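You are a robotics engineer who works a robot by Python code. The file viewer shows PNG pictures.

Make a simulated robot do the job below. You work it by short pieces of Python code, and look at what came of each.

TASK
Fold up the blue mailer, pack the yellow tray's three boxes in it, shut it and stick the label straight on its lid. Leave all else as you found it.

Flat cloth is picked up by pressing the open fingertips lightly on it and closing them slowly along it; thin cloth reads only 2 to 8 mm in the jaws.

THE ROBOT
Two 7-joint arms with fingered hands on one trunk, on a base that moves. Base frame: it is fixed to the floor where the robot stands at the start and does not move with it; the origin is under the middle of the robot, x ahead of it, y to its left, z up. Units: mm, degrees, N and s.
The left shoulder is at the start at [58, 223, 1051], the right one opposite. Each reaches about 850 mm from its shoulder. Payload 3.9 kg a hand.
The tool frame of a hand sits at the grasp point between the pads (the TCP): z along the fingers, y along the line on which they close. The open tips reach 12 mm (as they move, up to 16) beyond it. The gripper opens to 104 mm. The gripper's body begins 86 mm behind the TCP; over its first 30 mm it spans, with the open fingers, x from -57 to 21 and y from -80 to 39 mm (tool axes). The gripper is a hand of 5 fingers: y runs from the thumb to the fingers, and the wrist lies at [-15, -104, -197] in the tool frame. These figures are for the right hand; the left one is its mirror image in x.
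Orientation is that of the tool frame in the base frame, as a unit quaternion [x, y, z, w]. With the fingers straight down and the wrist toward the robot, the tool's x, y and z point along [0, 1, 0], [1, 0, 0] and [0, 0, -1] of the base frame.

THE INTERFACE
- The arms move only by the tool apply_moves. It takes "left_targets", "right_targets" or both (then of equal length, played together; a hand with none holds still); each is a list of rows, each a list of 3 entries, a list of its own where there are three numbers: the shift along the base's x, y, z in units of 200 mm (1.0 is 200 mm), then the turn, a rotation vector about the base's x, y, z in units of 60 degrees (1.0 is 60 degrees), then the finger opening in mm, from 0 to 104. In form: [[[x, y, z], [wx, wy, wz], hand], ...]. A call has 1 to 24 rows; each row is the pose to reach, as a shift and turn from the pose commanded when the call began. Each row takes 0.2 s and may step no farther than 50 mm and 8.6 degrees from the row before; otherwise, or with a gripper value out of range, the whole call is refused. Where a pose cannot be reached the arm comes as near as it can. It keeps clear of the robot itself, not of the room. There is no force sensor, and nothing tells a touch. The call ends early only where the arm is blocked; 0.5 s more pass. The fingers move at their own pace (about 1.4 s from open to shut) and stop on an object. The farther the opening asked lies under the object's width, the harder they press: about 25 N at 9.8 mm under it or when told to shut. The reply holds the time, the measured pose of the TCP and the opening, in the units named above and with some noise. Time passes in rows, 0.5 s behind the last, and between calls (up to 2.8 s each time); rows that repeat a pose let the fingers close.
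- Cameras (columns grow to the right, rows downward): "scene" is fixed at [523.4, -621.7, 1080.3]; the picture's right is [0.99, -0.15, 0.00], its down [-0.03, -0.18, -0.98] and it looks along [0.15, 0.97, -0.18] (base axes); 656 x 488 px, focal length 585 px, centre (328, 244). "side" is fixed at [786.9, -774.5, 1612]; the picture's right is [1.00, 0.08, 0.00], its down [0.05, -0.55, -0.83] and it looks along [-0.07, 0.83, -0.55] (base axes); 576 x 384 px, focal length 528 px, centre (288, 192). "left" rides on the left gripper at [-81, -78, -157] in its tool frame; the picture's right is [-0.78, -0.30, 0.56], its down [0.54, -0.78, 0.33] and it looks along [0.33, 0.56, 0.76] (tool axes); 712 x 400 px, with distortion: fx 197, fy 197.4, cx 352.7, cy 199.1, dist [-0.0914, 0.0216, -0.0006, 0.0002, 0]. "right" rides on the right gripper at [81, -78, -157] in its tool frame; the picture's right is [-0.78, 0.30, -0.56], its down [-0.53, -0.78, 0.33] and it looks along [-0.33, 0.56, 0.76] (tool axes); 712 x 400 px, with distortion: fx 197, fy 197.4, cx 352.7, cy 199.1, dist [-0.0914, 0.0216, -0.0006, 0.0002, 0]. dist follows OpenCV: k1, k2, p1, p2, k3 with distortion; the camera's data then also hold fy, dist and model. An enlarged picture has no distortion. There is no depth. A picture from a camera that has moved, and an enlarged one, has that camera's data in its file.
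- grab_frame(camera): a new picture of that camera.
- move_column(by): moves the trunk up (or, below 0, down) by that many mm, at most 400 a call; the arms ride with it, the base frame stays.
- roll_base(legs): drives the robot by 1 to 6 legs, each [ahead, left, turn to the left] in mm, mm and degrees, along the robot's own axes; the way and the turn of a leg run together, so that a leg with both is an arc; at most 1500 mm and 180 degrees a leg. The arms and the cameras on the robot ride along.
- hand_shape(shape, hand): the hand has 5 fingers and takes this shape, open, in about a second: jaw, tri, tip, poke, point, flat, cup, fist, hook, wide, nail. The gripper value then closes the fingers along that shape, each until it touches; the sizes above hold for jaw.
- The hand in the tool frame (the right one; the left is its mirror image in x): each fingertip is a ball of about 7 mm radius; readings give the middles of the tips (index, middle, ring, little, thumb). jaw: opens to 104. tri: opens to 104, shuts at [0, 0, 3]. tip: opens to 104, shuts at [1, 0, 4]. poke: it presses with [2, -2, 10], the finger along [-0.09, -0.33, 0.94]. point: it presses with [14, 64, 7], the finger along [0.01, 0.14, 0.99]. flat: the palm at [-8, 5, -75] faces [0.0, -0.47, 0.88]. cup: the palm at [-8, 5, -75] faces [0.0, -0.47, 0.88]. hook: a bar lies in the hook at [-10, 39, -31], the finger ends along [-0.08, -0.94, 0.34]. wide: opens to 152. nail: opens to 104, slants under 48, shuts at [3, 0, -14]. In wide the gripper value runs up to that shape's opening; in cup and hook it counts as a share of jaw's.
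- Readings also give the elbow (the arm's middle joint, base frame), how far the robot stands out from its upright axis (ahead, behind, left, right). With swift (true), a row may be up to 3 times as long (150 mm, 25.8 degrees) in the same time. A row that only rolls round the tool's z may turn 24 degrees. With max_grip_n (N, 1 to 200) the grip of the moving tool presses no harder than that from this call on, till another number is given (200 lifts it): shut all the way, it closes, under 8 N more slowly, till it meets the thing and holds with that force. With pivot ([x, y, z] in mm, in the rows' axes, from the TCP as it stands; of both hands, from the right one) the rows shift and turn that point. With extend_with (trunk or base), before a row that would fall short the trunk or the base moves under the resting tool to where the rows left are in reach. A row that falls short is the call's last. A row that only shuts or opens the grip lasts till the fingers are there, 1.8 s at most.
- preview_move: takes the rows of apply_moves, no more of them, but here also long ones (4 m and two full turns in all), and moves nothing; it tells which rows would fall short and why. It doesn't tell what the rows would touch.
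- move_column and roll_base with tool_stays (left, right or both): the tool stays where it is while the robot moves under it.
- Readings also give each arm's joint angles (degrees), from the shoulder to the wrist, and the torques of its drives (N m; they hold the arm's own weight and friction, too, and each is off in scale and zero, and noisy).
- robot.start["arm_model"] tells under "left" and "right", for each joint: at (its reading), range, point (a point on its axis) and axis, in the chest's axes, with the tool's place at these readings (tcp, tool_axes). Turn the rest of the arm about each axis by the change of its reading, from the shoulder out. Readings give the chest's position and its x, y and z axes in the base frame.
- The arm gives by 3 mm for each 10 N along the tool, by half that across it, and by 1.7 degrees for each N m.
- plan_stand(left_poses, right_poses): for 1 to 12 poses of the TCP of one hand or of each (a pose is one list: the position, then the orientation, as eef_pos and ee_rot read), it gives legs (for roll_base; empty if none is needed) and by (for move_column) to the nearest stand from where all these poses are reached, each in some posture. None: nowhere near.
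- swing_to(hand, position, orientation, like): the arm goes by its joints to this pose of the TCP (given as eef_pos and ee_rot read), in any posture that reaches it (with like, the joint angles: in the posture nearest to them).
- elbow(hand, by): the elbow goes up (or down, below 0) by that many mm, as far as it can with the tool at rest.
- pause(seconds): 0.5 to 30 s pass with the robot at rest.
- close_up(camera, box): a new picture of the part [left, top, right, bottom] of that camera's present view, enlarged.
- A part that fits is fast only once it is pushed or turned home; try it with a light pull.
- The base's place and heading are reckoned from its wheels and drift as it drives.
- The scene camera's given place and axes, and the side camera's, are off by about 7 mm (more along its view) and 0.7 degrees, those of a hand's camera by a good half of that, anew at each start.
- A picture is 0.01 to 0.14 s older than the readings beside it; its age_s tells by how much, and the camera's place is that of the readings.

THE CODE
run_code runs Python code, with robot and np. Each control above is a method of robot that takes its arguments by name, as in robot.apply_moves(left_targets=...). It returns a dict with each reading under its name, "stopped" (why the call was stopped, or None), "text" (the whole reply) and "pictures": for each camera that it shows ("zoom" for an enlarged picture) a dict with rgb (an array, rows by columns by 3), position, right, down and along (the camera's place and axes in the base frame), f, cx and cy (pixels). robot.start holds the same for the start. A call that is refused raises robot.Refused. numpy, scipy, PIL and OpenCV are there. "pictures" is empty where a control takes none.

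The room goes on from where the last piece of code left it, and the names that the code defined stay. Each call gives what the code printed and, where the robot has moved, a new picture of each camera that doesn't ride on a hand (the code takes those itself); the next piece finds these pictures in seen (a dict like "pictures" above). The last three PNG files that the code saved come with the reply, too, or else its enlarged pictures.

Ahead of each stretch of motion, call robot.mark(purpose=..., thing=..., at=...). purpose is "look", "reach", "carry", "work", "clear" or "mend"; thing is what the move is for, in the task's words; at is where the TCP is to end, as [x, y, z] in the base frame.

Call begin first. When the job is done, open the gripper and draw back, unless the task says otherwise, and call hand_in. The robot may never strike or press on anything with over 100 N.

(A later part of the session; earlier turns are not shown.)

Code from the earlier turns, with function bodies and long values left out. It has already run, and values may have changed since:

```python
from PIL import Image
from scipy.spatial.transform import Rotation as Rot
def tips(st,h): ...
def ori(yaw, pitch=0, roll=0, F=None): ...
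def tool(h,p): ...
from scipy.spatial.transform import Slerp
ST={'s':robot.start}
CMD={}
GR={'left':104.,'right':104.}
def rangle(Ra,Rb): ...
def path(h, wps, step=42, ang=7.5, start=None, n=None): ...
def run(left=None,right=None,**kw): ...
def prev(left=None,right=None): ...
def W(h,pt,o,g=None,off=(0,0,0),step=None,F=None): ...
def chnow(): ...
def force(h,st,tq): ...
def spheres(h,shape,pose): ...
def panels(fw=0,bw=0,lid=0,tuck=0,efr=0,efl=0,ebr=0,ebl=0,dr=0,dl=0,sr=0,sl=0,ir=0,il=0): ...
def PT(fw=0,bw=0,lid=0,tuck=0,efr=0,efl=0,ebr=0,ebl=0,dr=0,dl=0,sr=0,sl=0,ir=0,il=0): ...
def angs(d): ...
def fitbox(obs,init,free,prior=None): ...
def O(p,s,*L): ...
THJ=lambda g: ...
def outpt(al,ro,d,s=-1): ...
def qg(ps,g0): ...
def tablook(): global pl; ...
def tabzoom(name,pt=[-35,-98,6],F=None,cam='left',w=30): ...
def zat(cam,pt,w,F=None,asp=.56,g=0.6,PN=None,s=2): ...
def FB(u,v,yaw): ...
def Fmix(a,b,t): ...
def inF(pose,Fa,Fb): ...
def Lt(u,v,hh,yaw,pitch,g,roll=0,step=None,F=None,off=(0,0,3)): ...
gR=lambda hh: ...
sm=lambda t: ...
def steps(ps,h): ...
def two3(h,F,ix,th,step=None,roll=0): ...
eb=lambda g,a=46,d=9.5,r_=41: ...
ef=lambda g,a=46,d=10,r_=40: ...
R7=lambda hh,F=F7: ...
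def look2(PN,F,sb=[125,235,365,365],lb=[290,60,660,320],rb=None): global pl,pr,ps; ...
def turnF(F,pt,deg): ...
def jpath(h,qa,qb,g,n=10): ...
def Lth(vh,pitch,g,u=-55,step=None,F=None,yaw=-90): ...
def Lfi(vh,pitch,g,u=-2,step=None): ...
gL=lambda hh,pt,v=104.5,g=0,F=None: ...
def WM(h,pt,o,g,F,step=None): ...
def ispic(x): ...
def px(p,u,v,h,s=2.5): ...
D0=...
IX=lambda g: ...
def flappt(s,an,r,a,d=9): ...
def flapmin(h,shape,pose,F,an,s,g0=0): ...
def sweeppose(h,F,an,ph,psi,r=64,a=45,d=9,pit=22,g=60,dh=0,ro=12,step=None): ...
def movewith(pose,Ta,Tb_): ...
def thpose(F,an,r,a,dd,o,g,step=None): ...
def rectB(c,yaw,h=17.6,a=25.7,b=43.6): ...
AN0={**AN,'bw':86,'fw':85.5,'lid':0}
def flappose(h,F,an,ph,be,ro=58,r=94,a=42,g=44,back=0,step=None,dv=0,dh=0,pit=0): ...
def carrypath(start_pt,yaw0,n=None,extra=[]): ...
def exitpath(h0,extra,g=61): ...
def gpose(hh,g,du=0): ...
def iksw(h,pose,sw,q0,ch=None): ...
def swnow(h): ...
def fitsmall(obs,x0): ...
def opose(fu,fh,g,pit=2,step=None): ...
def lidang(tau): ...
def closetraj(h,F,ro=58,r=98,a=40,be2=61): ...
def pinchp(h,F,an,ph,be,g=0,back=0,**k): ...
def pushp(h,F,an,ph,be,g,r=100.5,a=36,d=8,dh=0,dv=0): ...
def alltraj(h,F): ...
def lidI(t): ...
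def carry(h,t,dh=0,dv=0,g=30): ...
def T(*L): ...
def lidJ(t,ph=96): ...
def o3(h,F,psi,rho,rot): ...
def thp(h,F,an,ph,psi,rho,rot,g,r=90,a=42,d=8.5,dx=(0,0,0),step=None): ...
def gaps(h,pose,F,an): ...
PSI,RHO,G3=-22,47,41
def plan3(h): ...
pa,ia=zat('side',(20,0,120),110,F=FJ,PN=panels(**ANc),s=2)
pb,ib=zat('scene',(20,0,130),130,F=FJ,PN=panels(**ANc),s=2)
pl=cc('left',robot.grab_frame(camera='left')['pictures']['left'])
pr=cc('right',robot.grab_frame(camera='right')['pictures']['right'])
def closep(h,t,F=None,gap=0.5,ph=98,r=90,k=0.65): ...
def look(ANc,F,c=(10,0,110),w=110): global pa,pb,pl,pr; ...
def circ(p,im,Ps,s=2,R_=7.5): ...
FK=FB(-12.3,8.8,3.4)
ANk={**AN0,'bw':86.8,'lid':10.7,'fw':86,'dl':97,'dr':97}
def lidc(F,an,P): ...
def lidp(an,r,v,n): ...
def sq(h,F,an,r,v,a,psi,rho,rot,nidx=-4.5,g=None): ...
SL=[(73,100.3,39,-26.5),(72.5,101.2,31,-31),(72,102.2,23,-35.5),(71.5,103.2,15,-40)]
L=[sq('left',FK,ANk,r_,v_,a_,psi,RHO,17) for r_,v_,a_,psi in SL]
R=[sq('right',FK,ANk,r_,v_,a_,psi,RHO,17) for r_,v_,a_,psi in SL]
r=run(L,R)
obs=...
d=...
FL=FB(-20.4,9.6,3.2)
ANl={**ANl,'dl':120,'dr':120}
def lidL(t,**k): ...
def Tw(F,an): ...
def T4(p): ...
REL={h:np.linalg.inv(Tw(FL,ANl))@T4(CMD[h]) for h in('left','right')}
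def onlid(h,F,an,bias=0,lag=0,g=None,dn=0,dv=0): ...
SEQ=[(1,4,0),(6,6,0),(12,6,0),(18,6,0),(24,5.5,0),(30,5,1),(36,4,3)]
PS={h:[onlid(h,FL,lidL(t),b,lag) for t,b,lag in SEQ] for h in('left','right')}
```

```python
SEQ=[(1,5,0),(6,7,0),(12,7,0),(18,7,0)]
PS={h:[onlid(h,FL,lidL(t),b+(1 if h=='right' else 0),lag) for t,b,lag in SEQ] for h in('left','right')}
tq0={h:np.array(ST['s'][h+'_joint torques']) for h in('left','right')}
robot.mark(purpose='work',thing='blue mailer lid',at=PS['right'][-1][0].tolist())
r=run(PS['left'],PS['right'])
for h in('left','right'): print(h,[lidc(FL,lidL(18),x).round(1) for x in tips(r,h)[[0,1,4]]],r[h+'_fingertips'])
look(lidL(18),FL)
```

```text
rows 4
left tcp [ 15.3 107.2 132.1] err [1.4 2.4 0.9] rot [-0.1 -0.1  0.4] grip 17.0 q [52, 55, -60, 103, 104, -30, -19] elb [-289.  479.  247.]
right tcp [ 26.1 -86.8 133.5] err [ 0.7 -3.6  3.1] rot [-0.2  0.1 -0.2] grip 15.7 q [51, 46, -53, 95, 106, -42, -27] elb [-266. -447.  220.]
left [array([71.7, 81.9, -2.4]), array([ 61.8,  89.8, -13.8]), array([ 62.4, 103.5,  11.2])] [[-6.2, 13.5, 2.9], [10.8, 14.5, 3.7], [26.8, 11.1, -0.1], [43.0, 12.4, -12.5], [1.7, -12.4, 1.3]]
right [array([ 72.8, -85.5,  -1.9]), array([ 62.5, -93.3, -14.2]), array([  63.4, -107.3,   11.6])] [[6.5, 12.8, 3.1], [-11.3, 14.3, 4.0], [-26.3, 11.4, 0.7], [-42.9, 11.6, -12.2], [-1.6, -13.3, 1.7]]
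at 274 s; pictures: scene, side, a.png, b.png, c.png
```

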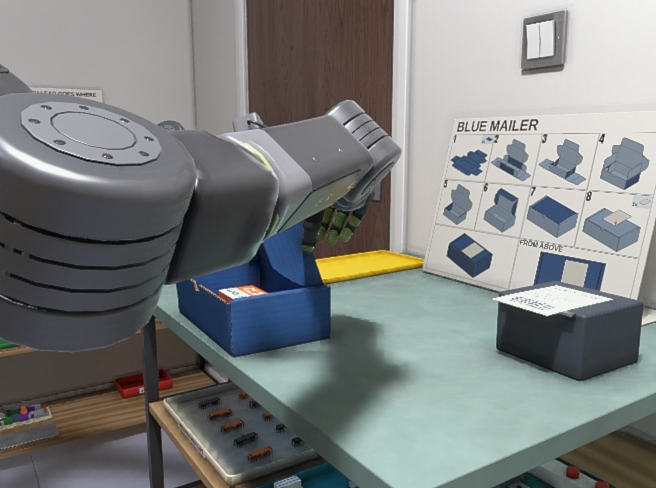

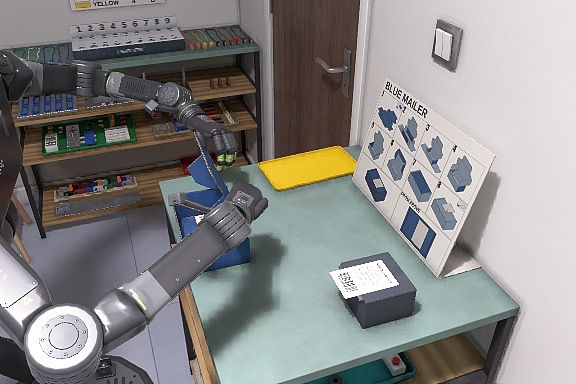

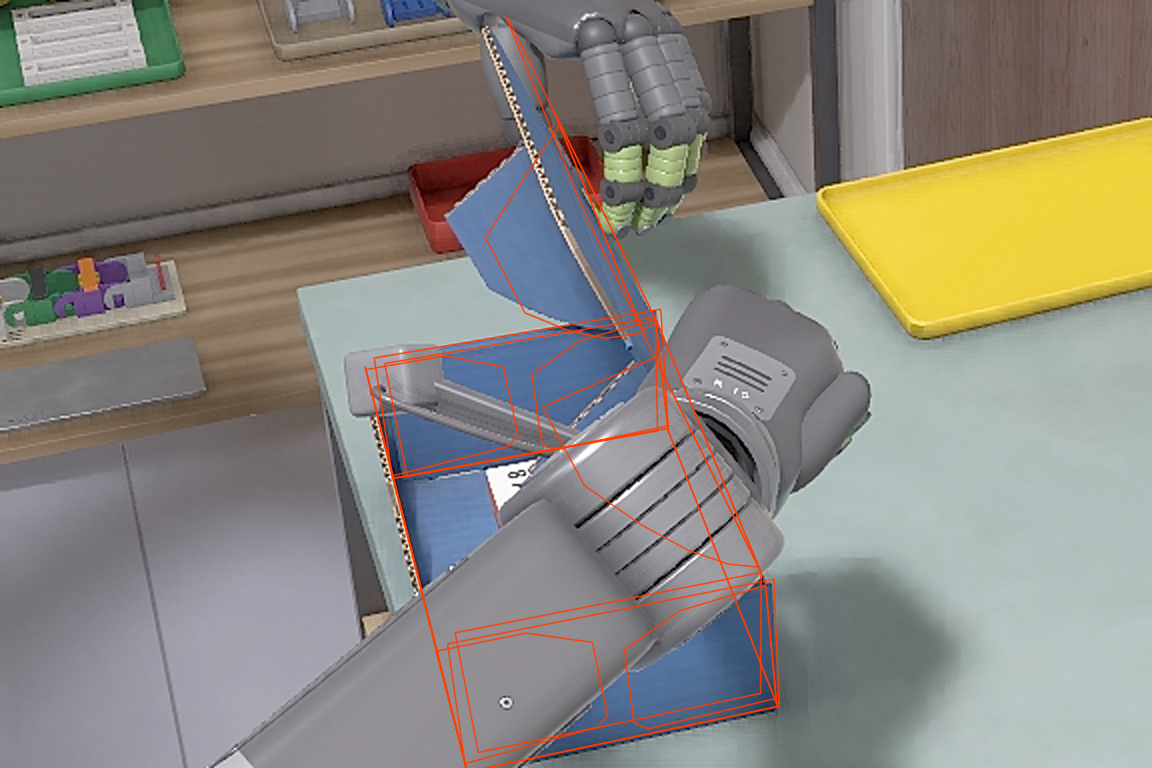

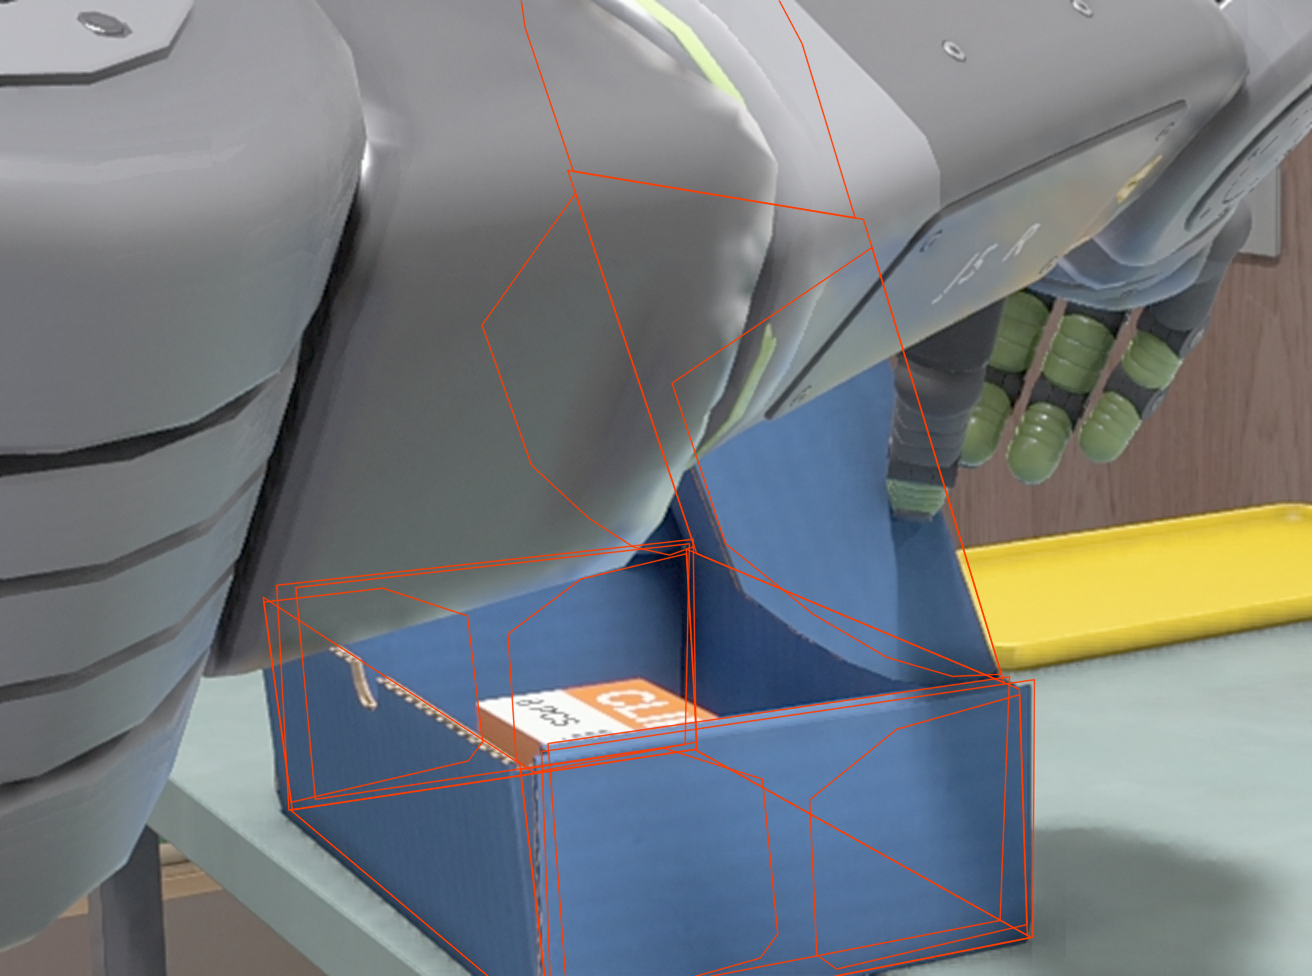

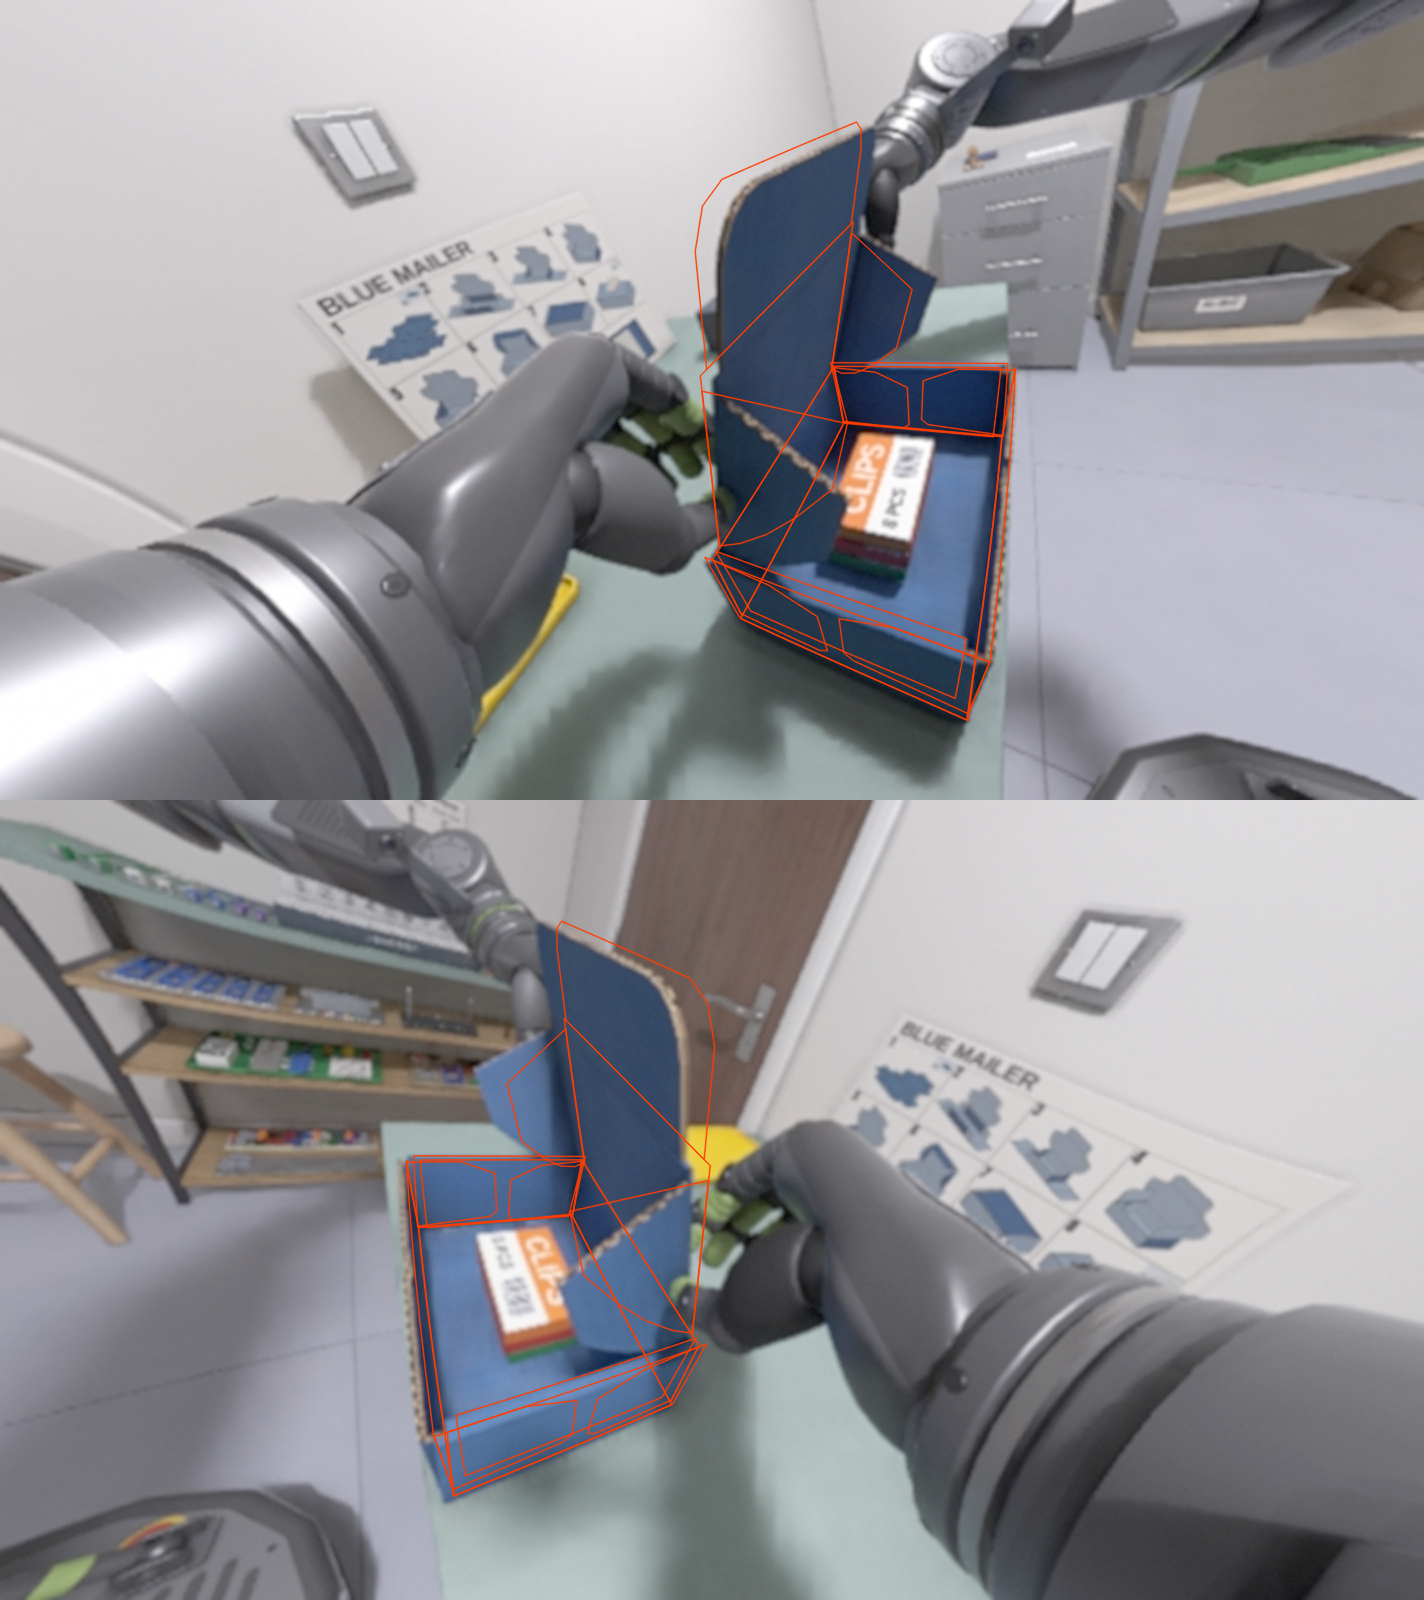

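```python
obs=O(pa,2,(447,214,'dustl',(237,156,1.5)),(487,287,'dustl',(192,156,1.5)),(632,351,'lid',(264.5,-97.5,1.5)),(777,709,'floor',(67.5,-108.5,0)))+\
O(pb,2,(745,593,'dustr',(192,-156,1.5)),(517,770,'front',(-134.5,-105.5,1.5)),(282,811,'floor',(-67,105.5,0)),(1030,940,'floor',(67.5,-108.5,0)),(1030,685,'outr',(68,-177.5,0.5)))+\
O(pr,2,(476,1068-800,'dustl',(237,156,1.5)),(689,1170-800,'lid',(264.5,-97.5,1.5)),(402,1162-800,'front',(-134.5,105.5,1.5)),(421,1440-800,'front',(-134.5,-105.5,1.5)),(562,1281-800,'dustr',(237,-156,1.5)),(576,1353-800,'dustr',(192,-156,1.5)))+\
O(pl,2,(937,278,'dustr',(237,-156,1.5)),(714,378,'lid',(264.5,97.5,1.5)),(988,662,'front',(-134.5,105.5,1.5)),(1012,370,'front',(-134.5,-105.5,1.5)),(848,497,'dustl',(237,156,1.5)),(830,563,'dustl',(192,156,1.5)))
d=fitbox(obs,{**D0,'u':-20,'v':9,'yaw':3,'dl':95,'dr':95,'fw':85.5,'bw':91,'lid':20},['u','v','yaw','bw','lid','fw','dl','dr'])
FM=FB(d['u'],d['v'],d['yaw']); ANm=angs(d)
for h in('left','right'): print(h,[lidc(FM,ANm,x).round(1) for x in tips(ST['s'],h)[[0,1,4]]],force(h,ST['s'],tq0[h]))
p6,i6=zat('left',(35,100,75),45,F=FM,PN={},s=1,g=0.45)
p7,i7=zat('right',(35,-100,75),45,F=FM,PN={},s=1,g=0.5)
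p4,i4=zat('left',(40,-100,75),25,F=FM,PN={},s=1,g=0.45)
p5,i5=zat('right',(40,100,75),25,F=FM,PN={},s=1,g=0.5)
Image.fromarray(np.vstack([np.hstack([i4,i5]),np.hstack([i6,i7])])).save('a.png')
pb2,ib=zat('scene',(40,-100,95),50,F=FM,PN=panels(**ANm),s=2,g=0.5); Image.fromarray(ib).save('b.png')
```

```text
{'u': -21.8, 'v': 9.5, 'yaw': 3.3, 'bw': 92.4, 'lid': 18.0, 'fw': 85.2, 'dl': 84.3, 'dr': 85.6} res [0.9 0.8 1.1 0.7 0.4 1.7 2.2 1.  1.3 1.1 1.8 2.  3.6 0.5 6.5 2.8 1.  2.  3.5 2.4 1.1]
left [array([70.9, 82. , -7.3]), array([ 60.5,  89.8, -18.3]), array([ 62.1, 103.5,   6.7])] [0.8 3.9 3.1]
right [array([ 72.1, -85.4,  -6.7]), array([ 61.2, -93.3, -18.5]), array([  63.2, -107.3,    7.2])] [ 0.1 -3.7  3.5]
at 274 s; pictures: a.png, b.png
```

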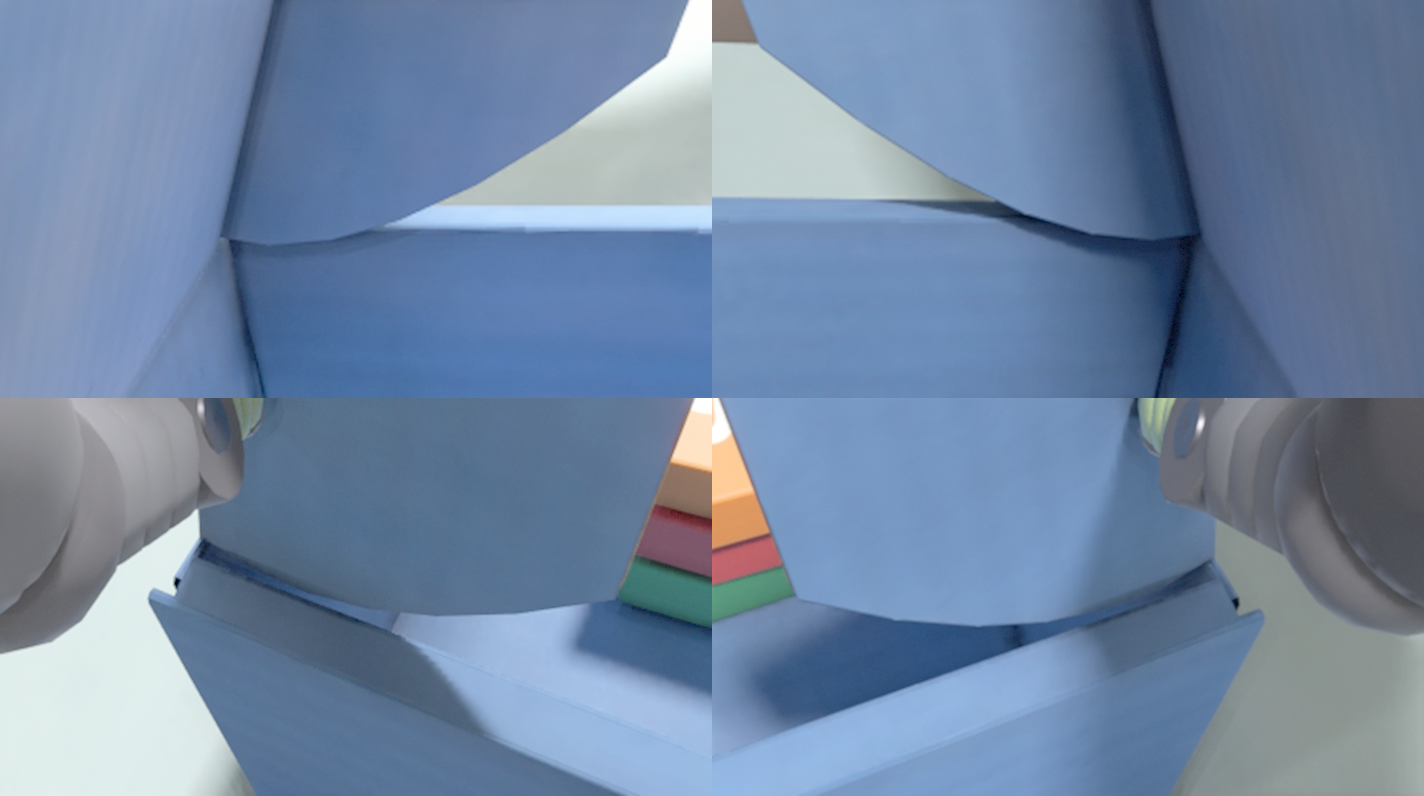

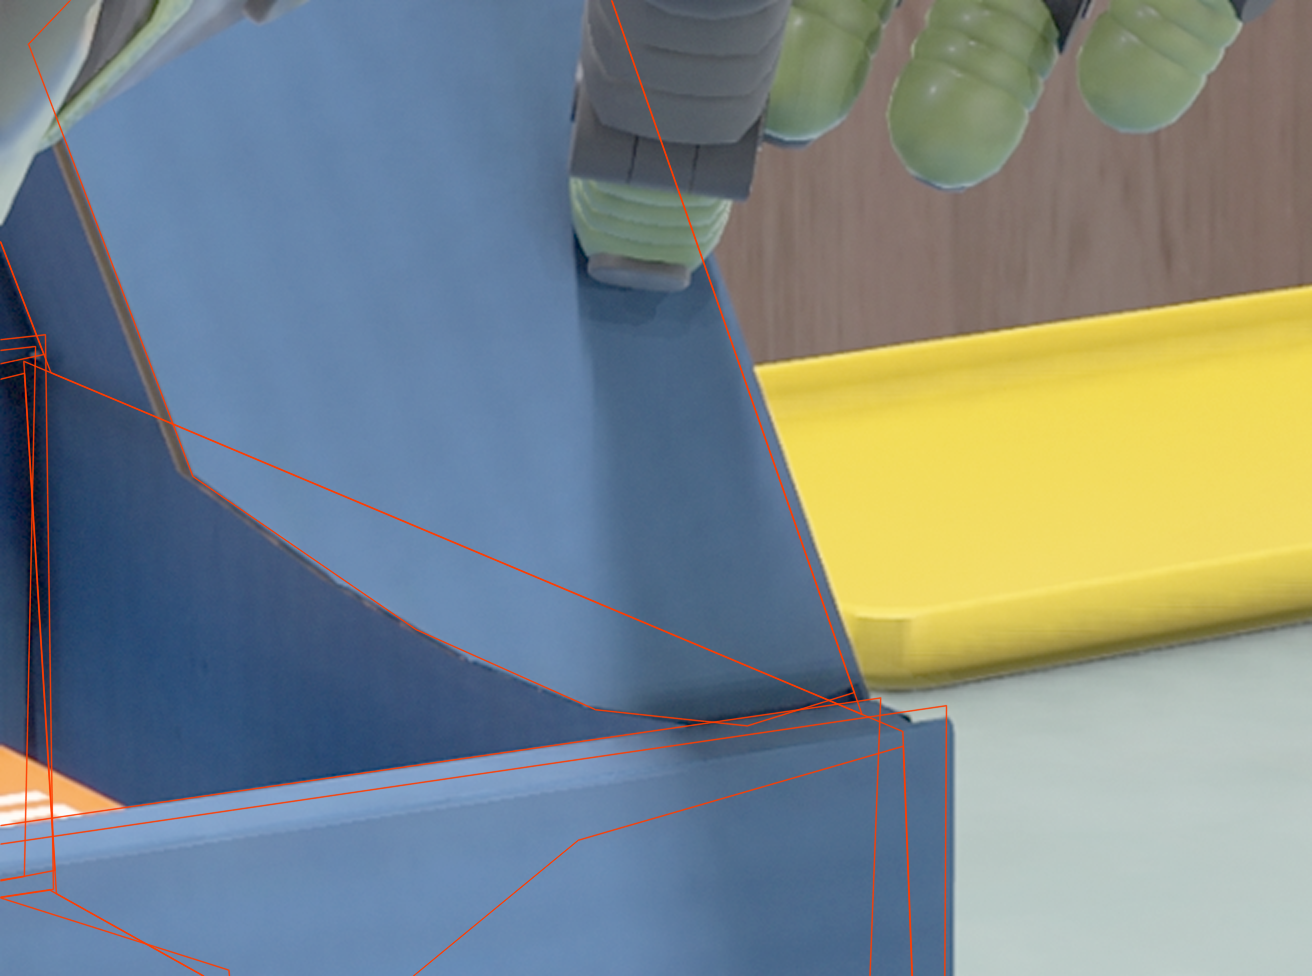

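```python
SEQ=[(20,8,0,-3),(25,9,0,-3.5),(30,9.5,1,-3.5),(35,10,3,-3.5)]
PS={h:[onlid(h,FL,lidL(t),b+(1 if h=='right' else 0),lag,dv=dv,dn=0.5) for t,b,lag,dv in SEQ] for h in('left','right')}
robot.mark(purpose='work',thing='blue mailer lid',at=PS['right'][-1][0].tolist())
r=run(PS['left'],PS['right'])
an=lidL(37.5,dl=90,dr=90)
for h in('left','right'): print(h,[lidc(FM,an,x).round(1) for x in tips(r,h)[[0,1,4]]],r[h+'_fingertips'],force(h,r,tq0[h]))
look(an,FM,c=(0,0,100))
```

```text
rows 4
left tcp [ -1.1 103.6 121.1] err [0.5 3.2 2.7] rot [ 0.1 -0.3  0.6] grip 14.8 q [44, 58, -59, 110, 99, -17, -28] elb [-317.  487.  235.]
right tcp [  9.7 -83.2 120.6] err [ 0.2 -2.6  2.6] rot [-0.4 -0.3 -0.2] grip 15.4 q [41, 48, -49, 103, 104, -31, -40] elb [-301. -458.  203.]
left [array([67.5, 78.4, -7.7]), array([ 57. ,  87.7, -16.3]), array([ 59.6, 101.2,   7.6])] [[-5.4, 14.6, 4.0], [11.0, 13.4, 4.3], [26.4, 10.1, 0.5], [43.0, 12.4, -12.5], [2.6, -12.8, 2.0]] [0.9 4.  3.7]
right [array([ 67.8, -79.6,  -7.5]), array([ 56.6, -88.4, -17.6]), array([  58.2, -104.1,   10.1])] [[6.0, 15.0, 3.4], [-11.5, 14.9, 4.1], [-26.8, 10.0, 0.1], [-42.9, 11.6, -12.2], [-2.4, -15.6, 2.8]] [ 1.  -3.1  4.1]
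at 276 s; pictures: scene, side, a.png, b.png, c.png
```

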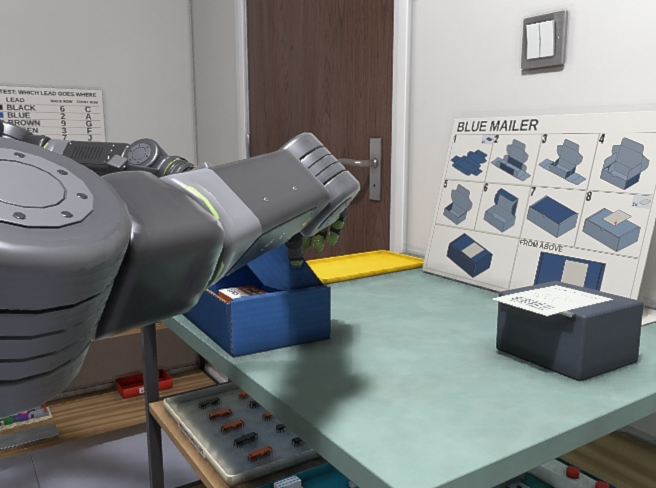

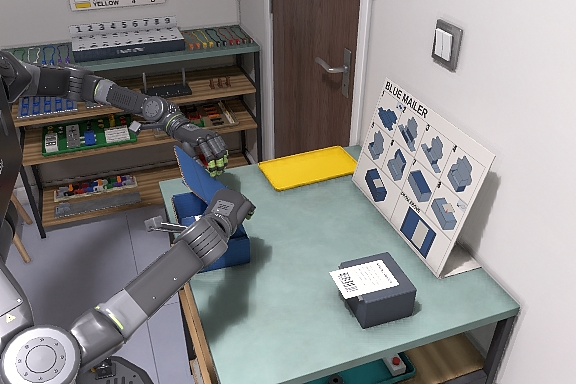

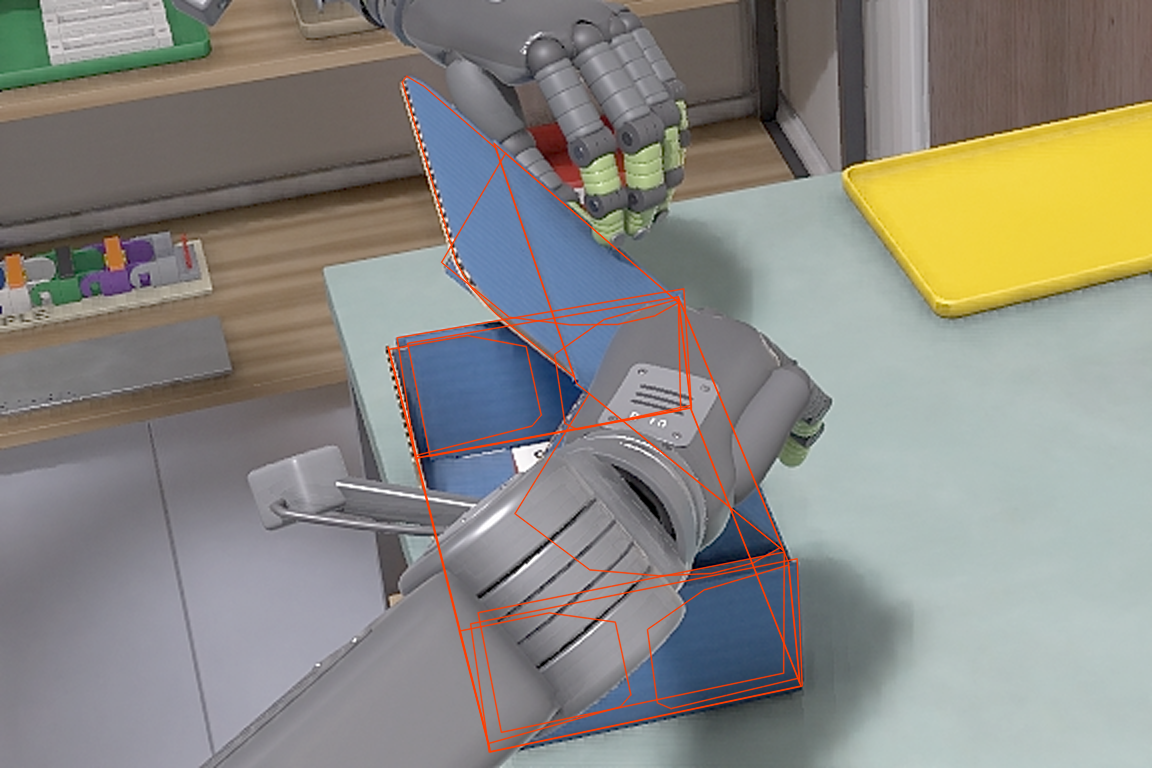

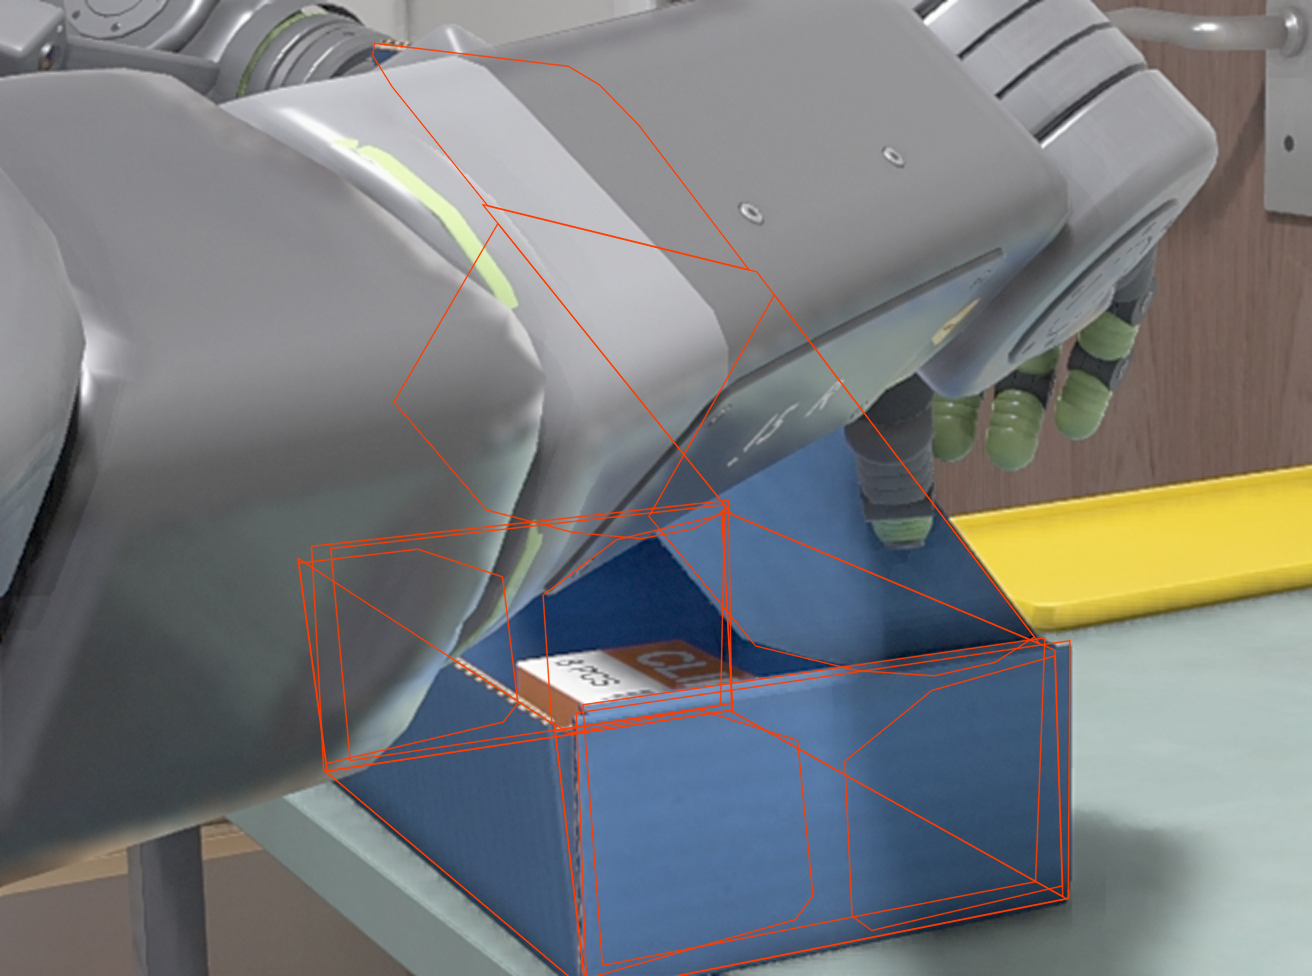

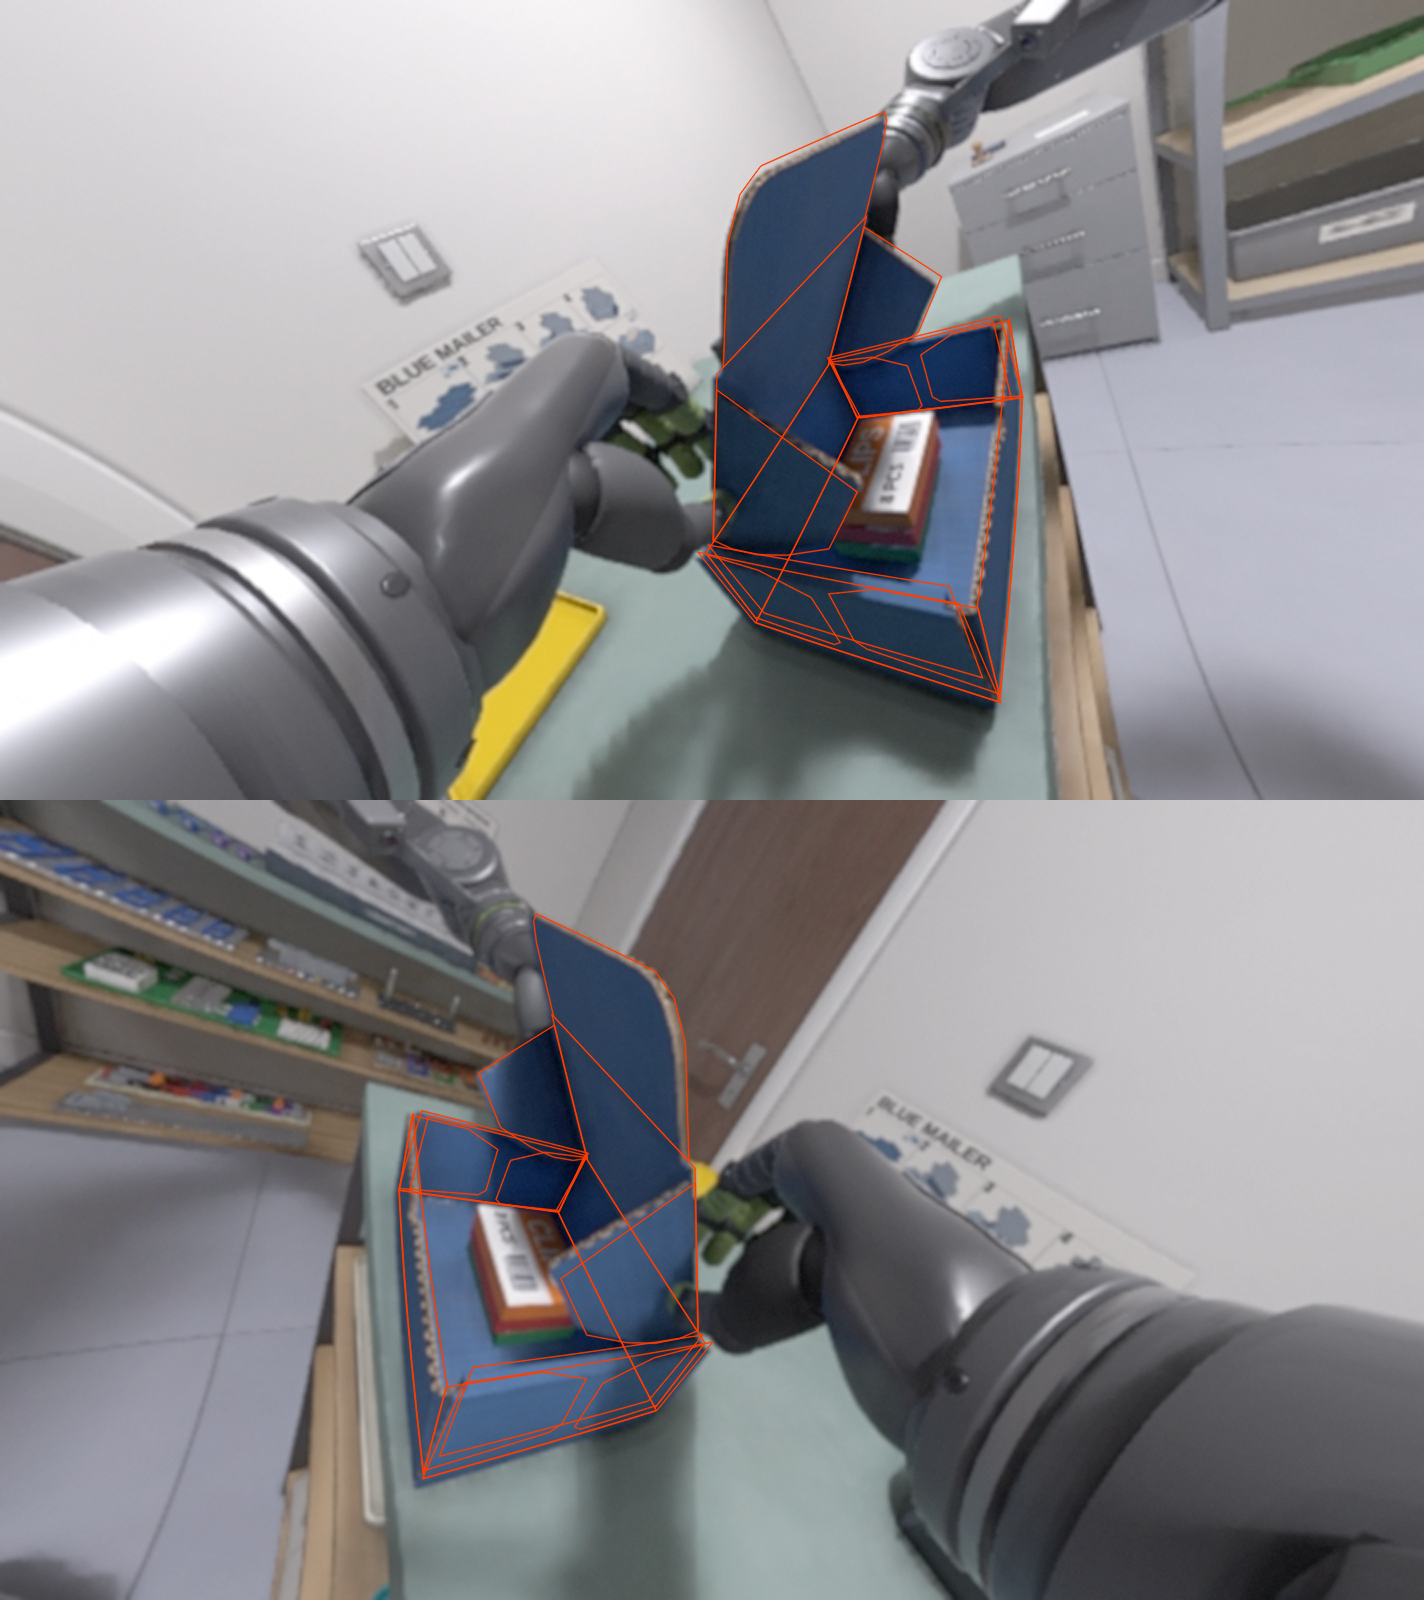

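```python
FM=FB(-21.8,9.8,3.3)
def anM(t,th=0,**k): return {**AN0,'fw':85.2,'bw':92.2,'lid':t-2.2,'tuck':th,'dl':88,'dr':88,**k}
def tuckp(an,rt,v,n): return (PT(**an)['tuck']@[264.5+rt,v,1.5+n,1])[:3]   # n<0: outer side
VR=35
def tpinch(F,an,p,g,rt=46,v=None,n=0,step=None): return W('right',tuckp(an,rt,VR if v is None else v,n),(0,p,0),g,(0,0,3.5),F=F,step=step)
an=anM(39)
R0=CMD['right'][1]; R1=ori(0,56,0,F=FM); sl=Slerp([0,1],Rot.from_matrix(np.array([R0,R1])))
print('turn',rangle(R0,R1),lidc(FM,anM(37.5),CMD['right'][0]))
def lw(r_,v_,n_,f,g,step=None): return W('right',lidp(an,r_,v_,n_),sl(f).as_matrix(),g,(0,0,3.5),F=FM,step=step)
Rp=path('right',[lw(72,-110,-3,0.04,30,14),lw(140,-114,-4,0.35,44),lw(182,-72,-3,0.7,44),lw(180,-10,-1,0.95,38),tpinch(FM,an,56,30,step=28)])
Rp=qg(Rp,GR['right']); print(len(Rp),steps(Rp,'right'))
Lp=[onlid('left',FL,lidL(t),10,3,dv=dv,dn=0.5) for t,dv in((36,-1.5),(37,-0.5))]
q=np.array(ST['s']['right_joint angles']); sw0=swnow('right'); print(sw0)
SL_=spheres('left','wide',Lp[-1])
def other(S1,S2): return round(min((np.linalg.norm(a[:,None,:3]-b[None,:,:3],axis=2)-a[:,None,3]-b[None,:,3]).min() for a in S1.values() for b in S2.values()))
FOLD=[(10,64),(22,72),(35,80),(48,85),(60,86)]
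Fp=[tpinch(FM,anM(39,th),p,0) for th,p in FOLD]
for i,p_ in enumerate(Rp+Fp):
    a_=an if i<len(Rp) else anM(39,FOLD[i-len(Rp)][0])
    q,e,sw,E_=iksw('right',p_,sw0,q)
    print(i,p_[2],q.round(0),round(e,1),E_.round(0),FM.l(p_[0]).round(0),gaps('right',p_,FM,a_),other(spheres('right','jaw',p_),SL_))
prev(None,Rp+Fp)
```

```text
turn 62.91333699065235 [ 62.2 -92.    0.6]
11 (np.float64(32.51721141717781), np.float64(7.462863693153909))
66.5049433526788
0 24.1 [ 39.  49. -48. 103. 104. -31. -40.] 0.0 [-311. -464.  199.] [  24. -106.  123.] {'index': 'lid:4.4', 'middle': 'lid:14.0', 'thumb': 'dustr:11.4'} 147
1 31.6 [ 37.  51. -45. 108.  98. -28. -33.] 0.0 [-324. -472.  200.] [  18. -113.  133.] {'index': 'lid:10.4', 'middle': 'lid:20.4', 'thumb': 'dustr:19.7'} 153
2 37.0 [ 31.  54. -41. 118.  73. -24.  -8.] 0.0 [-347. -483.  200.] [   2. -115.  155.] {'index': 'lid:15.0', 'thumb': 'dustr:21.7'} 158
3 42.3 [ 27.  56. -38. 128.  41. -25.  23.] 0.0 [-365. -491.  201.] [ -18. -116.  178.] {'index': 'tuck:18.4', 'thumb': 'dustr:24.7'} 167
4 42.3 [ 25.  57. -40. 136.  14. -32.  47.] 0.0 [-369. -492.  200.] [ -31. -112.  193.] {'index': 'tuck:19.2'} 171
5 42.3 [ 31.  55. -50. 142.  -5. -46.  63.] 0.0 [-349. -484.  200.] [-42. -97. 206.] {'index': 'tuck:20.4', 'thumb': 'tuck:18.3'} 167
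6 42.3 [ 42.  49. -67. 144. -20. -63.  72.] 4.5 [-306. -461.  199.] [-49. -78. 214.] {'index': 'tuck:20.9', 'thumb': 'tuck:16.3'} 156
7 42.3 [ 50.  39. -81. 143. -30. -82.  76.] 0.0 [-258. -417.  194.] [-51. -54. 214.] {'index': 'tuck:20.4', 'middle': 'tuck:23.3', 'thumb': 'tuck:17.9'} 139
8 39.1 [ 56.  26. -91. 138. -37. -98.  78.] 0.0 [-213. -352.  192.] [-51. -22. 212.] {'index': 'tuck:18.6', 'middle': 'tuck:19.9', 'ring': 'tuck:20.5', 'little': 'tuck:21.1', 'thumb': 'tuck:17.3'} 115
9 34.9 [  58.   17.  -94.  132.  -39. -107.   78.] 0.0 [-193. -303.  191.] [-50.   8. 210.] {'index': 'tuck:16.3', 'middle': 'tuck:16.7', 'ring': 'tuck:16.3', 'little': 'tuck:16.1', 'thumb': 'tuck:15.7'} 92
10 30.0 [  59.   10.  -96.  126.  -40. -110.   79.] 0.0 [-185. -266.  192.] [-49.  35. 208.] {'index': 'tuck:13.5', 'middle': 'tuck:13.5', 'ring': 'tuck:12.6', 'little': 'tuck:11.5', 'thumb': 'tuck:13.9'} 70
11 0 [  56.   11. -101.  123.  -52. -109.   80.] 0.0 [-195. -270.  178.] [-55.  35. 202.] {'index': 'tuck:-0.4', 'middle': 'tuck:-0.4', 'ring': 'tuck:-1.2', 'little': 'tuck:-1.0', 'thumb': 'tuck:-0.4'} 74
12 0 [  54.   12. -105.  119.  -63. -107.   83.] 0.0 [-205. -273.  165.] [-61.  35. 193.] {'index': 'tuck:-0.3', 'middle': 'tuck:-0.3', 'ring': 'tuck:-0.9', 'little': 'tuck:0.2', 'thumb': 'tuck:-0.4'} 77
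13 0 [  51.   12. -107.  113.  -73. -106.   87.] 0.0 [-216. -275.  153.] [-65.  35. 183.] {'index': 'tuck:-0.3', 'middle': 'tuck:-0.3', 'ring': 'tuck:-0.6', 'little': 'tuck:1.5', 'thumb': 'tuck:-0.4'} 80
14 0 [  49.   12. -108.  108.  -79. -106.   90.] 0.0 [-224. -275.  145.] [-67.  35. 173.] {'index': 'tuck:-0.3', 'middle': 'tuck:-0.3', 'ring': 'tuck:-0.2', 'little': 'tuck:3.5', 'thumb': 'tuck:-0.6'} 82
15 0 [  48.   12. -109.  105.  -81. -106.   92.] 0.0 [-227. -274.  141.] [-66.  35. 163.] {'index': 'tuck:-0.7', 'middle': 'tuck:-0.7', 'ring': 'tuck:0.0', 'little': 'tuck:5.9', 'thumb': 'tuck:-1.0'} 82
rows 16 right hand would fall short: row 7, 8 (row 7: joint 4 at its end (1 is at the shoulder); short by 14.0 mm and 5.0 degrees; another posture of the arm reaches the last pose; with extend_with the robot looks for a place from which the rows are in reach)
right fingertips at the last pose, as now bent (base frame): [[456.0, 200.0, 999.0], [463.0, 184.0, 999.0], [465.0, 168.0, 994.0], [460.0, 149.0, 997.0], [457.0, 191.0, 968.0]]
at 276 s; pictures: scene, side
```

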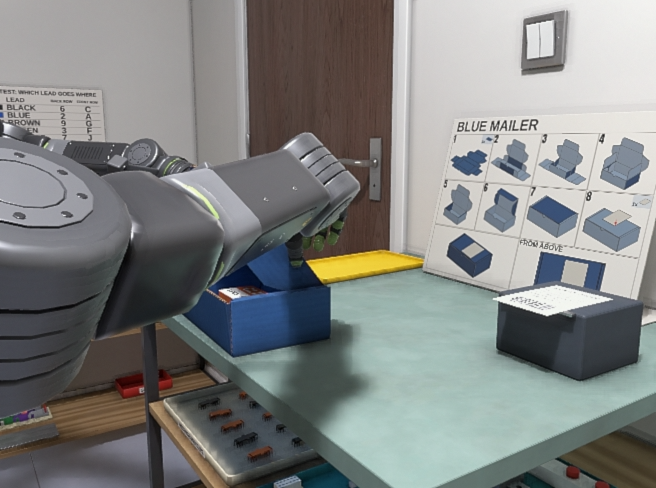

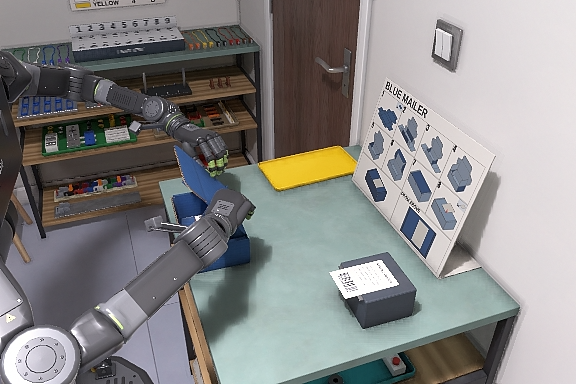

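```python
def oT(F,p,gam_): return ori(0,p,0,F=F)@Rot.from_euler('y',gam_,degrees=True).as_matrix()
print(FM.R.T@oT(FM,56,30)[:,2])
def tpinch(F,an,p,g,gam_=30,rt=46,v=None,n=0,step=None): return W('right',tuckp(an,rt,VR if v is None else v,n),oT(F,p,gam_),g,(0,0,3.5),F=F,step=step)
ch0=chnow()
for dz in(0,80):
  ch=(ch0[0]+[0,0,dz],ch0[1])
  for gam_ in(20,38):
    for sw in(66,40):
      q=np.array([50,30,-80,130,-40,-80,80.]); out=[]
      for th,p in((0,56),(35,80),(60,85)):
        p_=tpinch(FM,anM(39,th),p,0,gam_); q,e,s_,E_=iksw('right',p_,sw,q,ch); out.append((q.round(0).astype(int).tolist(),round(e),E_.round(0).astype(int).tolist()))
      print(dz,gam_,sw,out)
for gam_ in(20,38):
    print(gam_,[gaps('right',tpinch(FM,anM(39,th),p,0,gam_),FM,anM(39,th)) for th,p in((0,56),(35,80))])
```

```text
[ 0.7  0.5 -0.5]
0 20 66 [([54, 25, -92, 133, -41, -84, 92], 0, [-217, -347, 183]), ([46, 26, -101, 118, -79, -81, 104], 0, [-248, -352, 151]), ([44, 25, -102, 112, -88, -81, 109], 0, [-257, -348, 140])]
0 20 40 [([30, 21, -69, 133, -45, -68, 73], 0, [-305, -327, 97]), ([23, 25, -75, 118, -91, -58, 102], 0, [-345, -348, 86]), ([21, 25, -76, 112, -102, -59, 111], 0, [-353, -345, 82])]
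0 38 66 [([47, 37, -83, 131, -46, -56, 107], 0, [-262, -405, 177]), ([39, 36, -88, 118, -91, -56, 127], 0, [-288, -400, 149]), ([37, 34, -89, 111, -102, -58, 133], 0, [-294, -393, 139])]
0 38 40 [([22, 29, -57, 131, -38, -39, 83], 0, [-348, -367, 94]), ([15, 30, -60, 118, -108, -33, 132], 0, [-381, -372, 86]), ([14, 29, -61, 111, -124, -38, 145], 0, [-386, -366, 82])]
80 20 66 [([48, 26, -98, 123, -52, -80, 102], 0, [-241, -353, 239]), ([41, 24, -104, 104, -87, -83, 115], 0, [-267, -340, 208]), ([39, 22, -104, 96, -94, -85, 120], 0, [-276, -330, 197])]
80 20 40 [([24, 25, -74, 123, -58, -61, 88], 0, [-336, -345, 168]), ([20, 24, -78, 104, -103, -62, 117], 0, [-361, -341, 158]), ([19, 22, -78, 96, -112, -66, 125], 0, [-364, -331, 153])]
80 38 66 [([41, 36, -88, 120, -63, -53, 121], 0, [-285, -402, 234]), ([34, 32, -91, 103, -104, -61, 139], 0, [-303, -383, 206]), ([33, 30, -91, 95, -112, -65, 144], 0, [-307, -370, 196])]
80 38 40 [([16, 30, -60, 120, -62, -32, 105], 0, [-378, -373, 167]), ([12, 28, -63, 103, -126, -42, 151], 0, [-394, -361, 157]), ([12, 25, -63, 95, -136, -49, 158], 0, [-393, -349, 152])]
20 [{'index': 'tuck:-1.1', 'middle': 'tuck:0.6', 'ring': 'tuck:1.5', 'little': 'tuck:3.0', 'thumb': 'tuck:-0.4'}, {'index': 'tuck:-0.5', 'middle': 'tuck:0.1', 'ring': 'tuck:0.4', 'little': 'tuck:3.1', 'thumb': 'tuck:-0.4'}]
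38 [{'index': 'tuck:-1.6', 'middle': 'tuck:1.5', 'ring': 'tuck:3.9', 'little': 'tuck:7.1', 'thumb': 'tuck:-0.5', 'palm': 'tuck:21.8'}, {'index': 'tuck:-0.7', 'middle': 'tuck:0.4', 'ring': 'tuck:1.3', 'little': 'tuck:4.6', 'thumb': 'tuck:-0.4', 'palm': 'tuck:21.9'}]
at 276 s; pictures: none, as the robot has not moved
```

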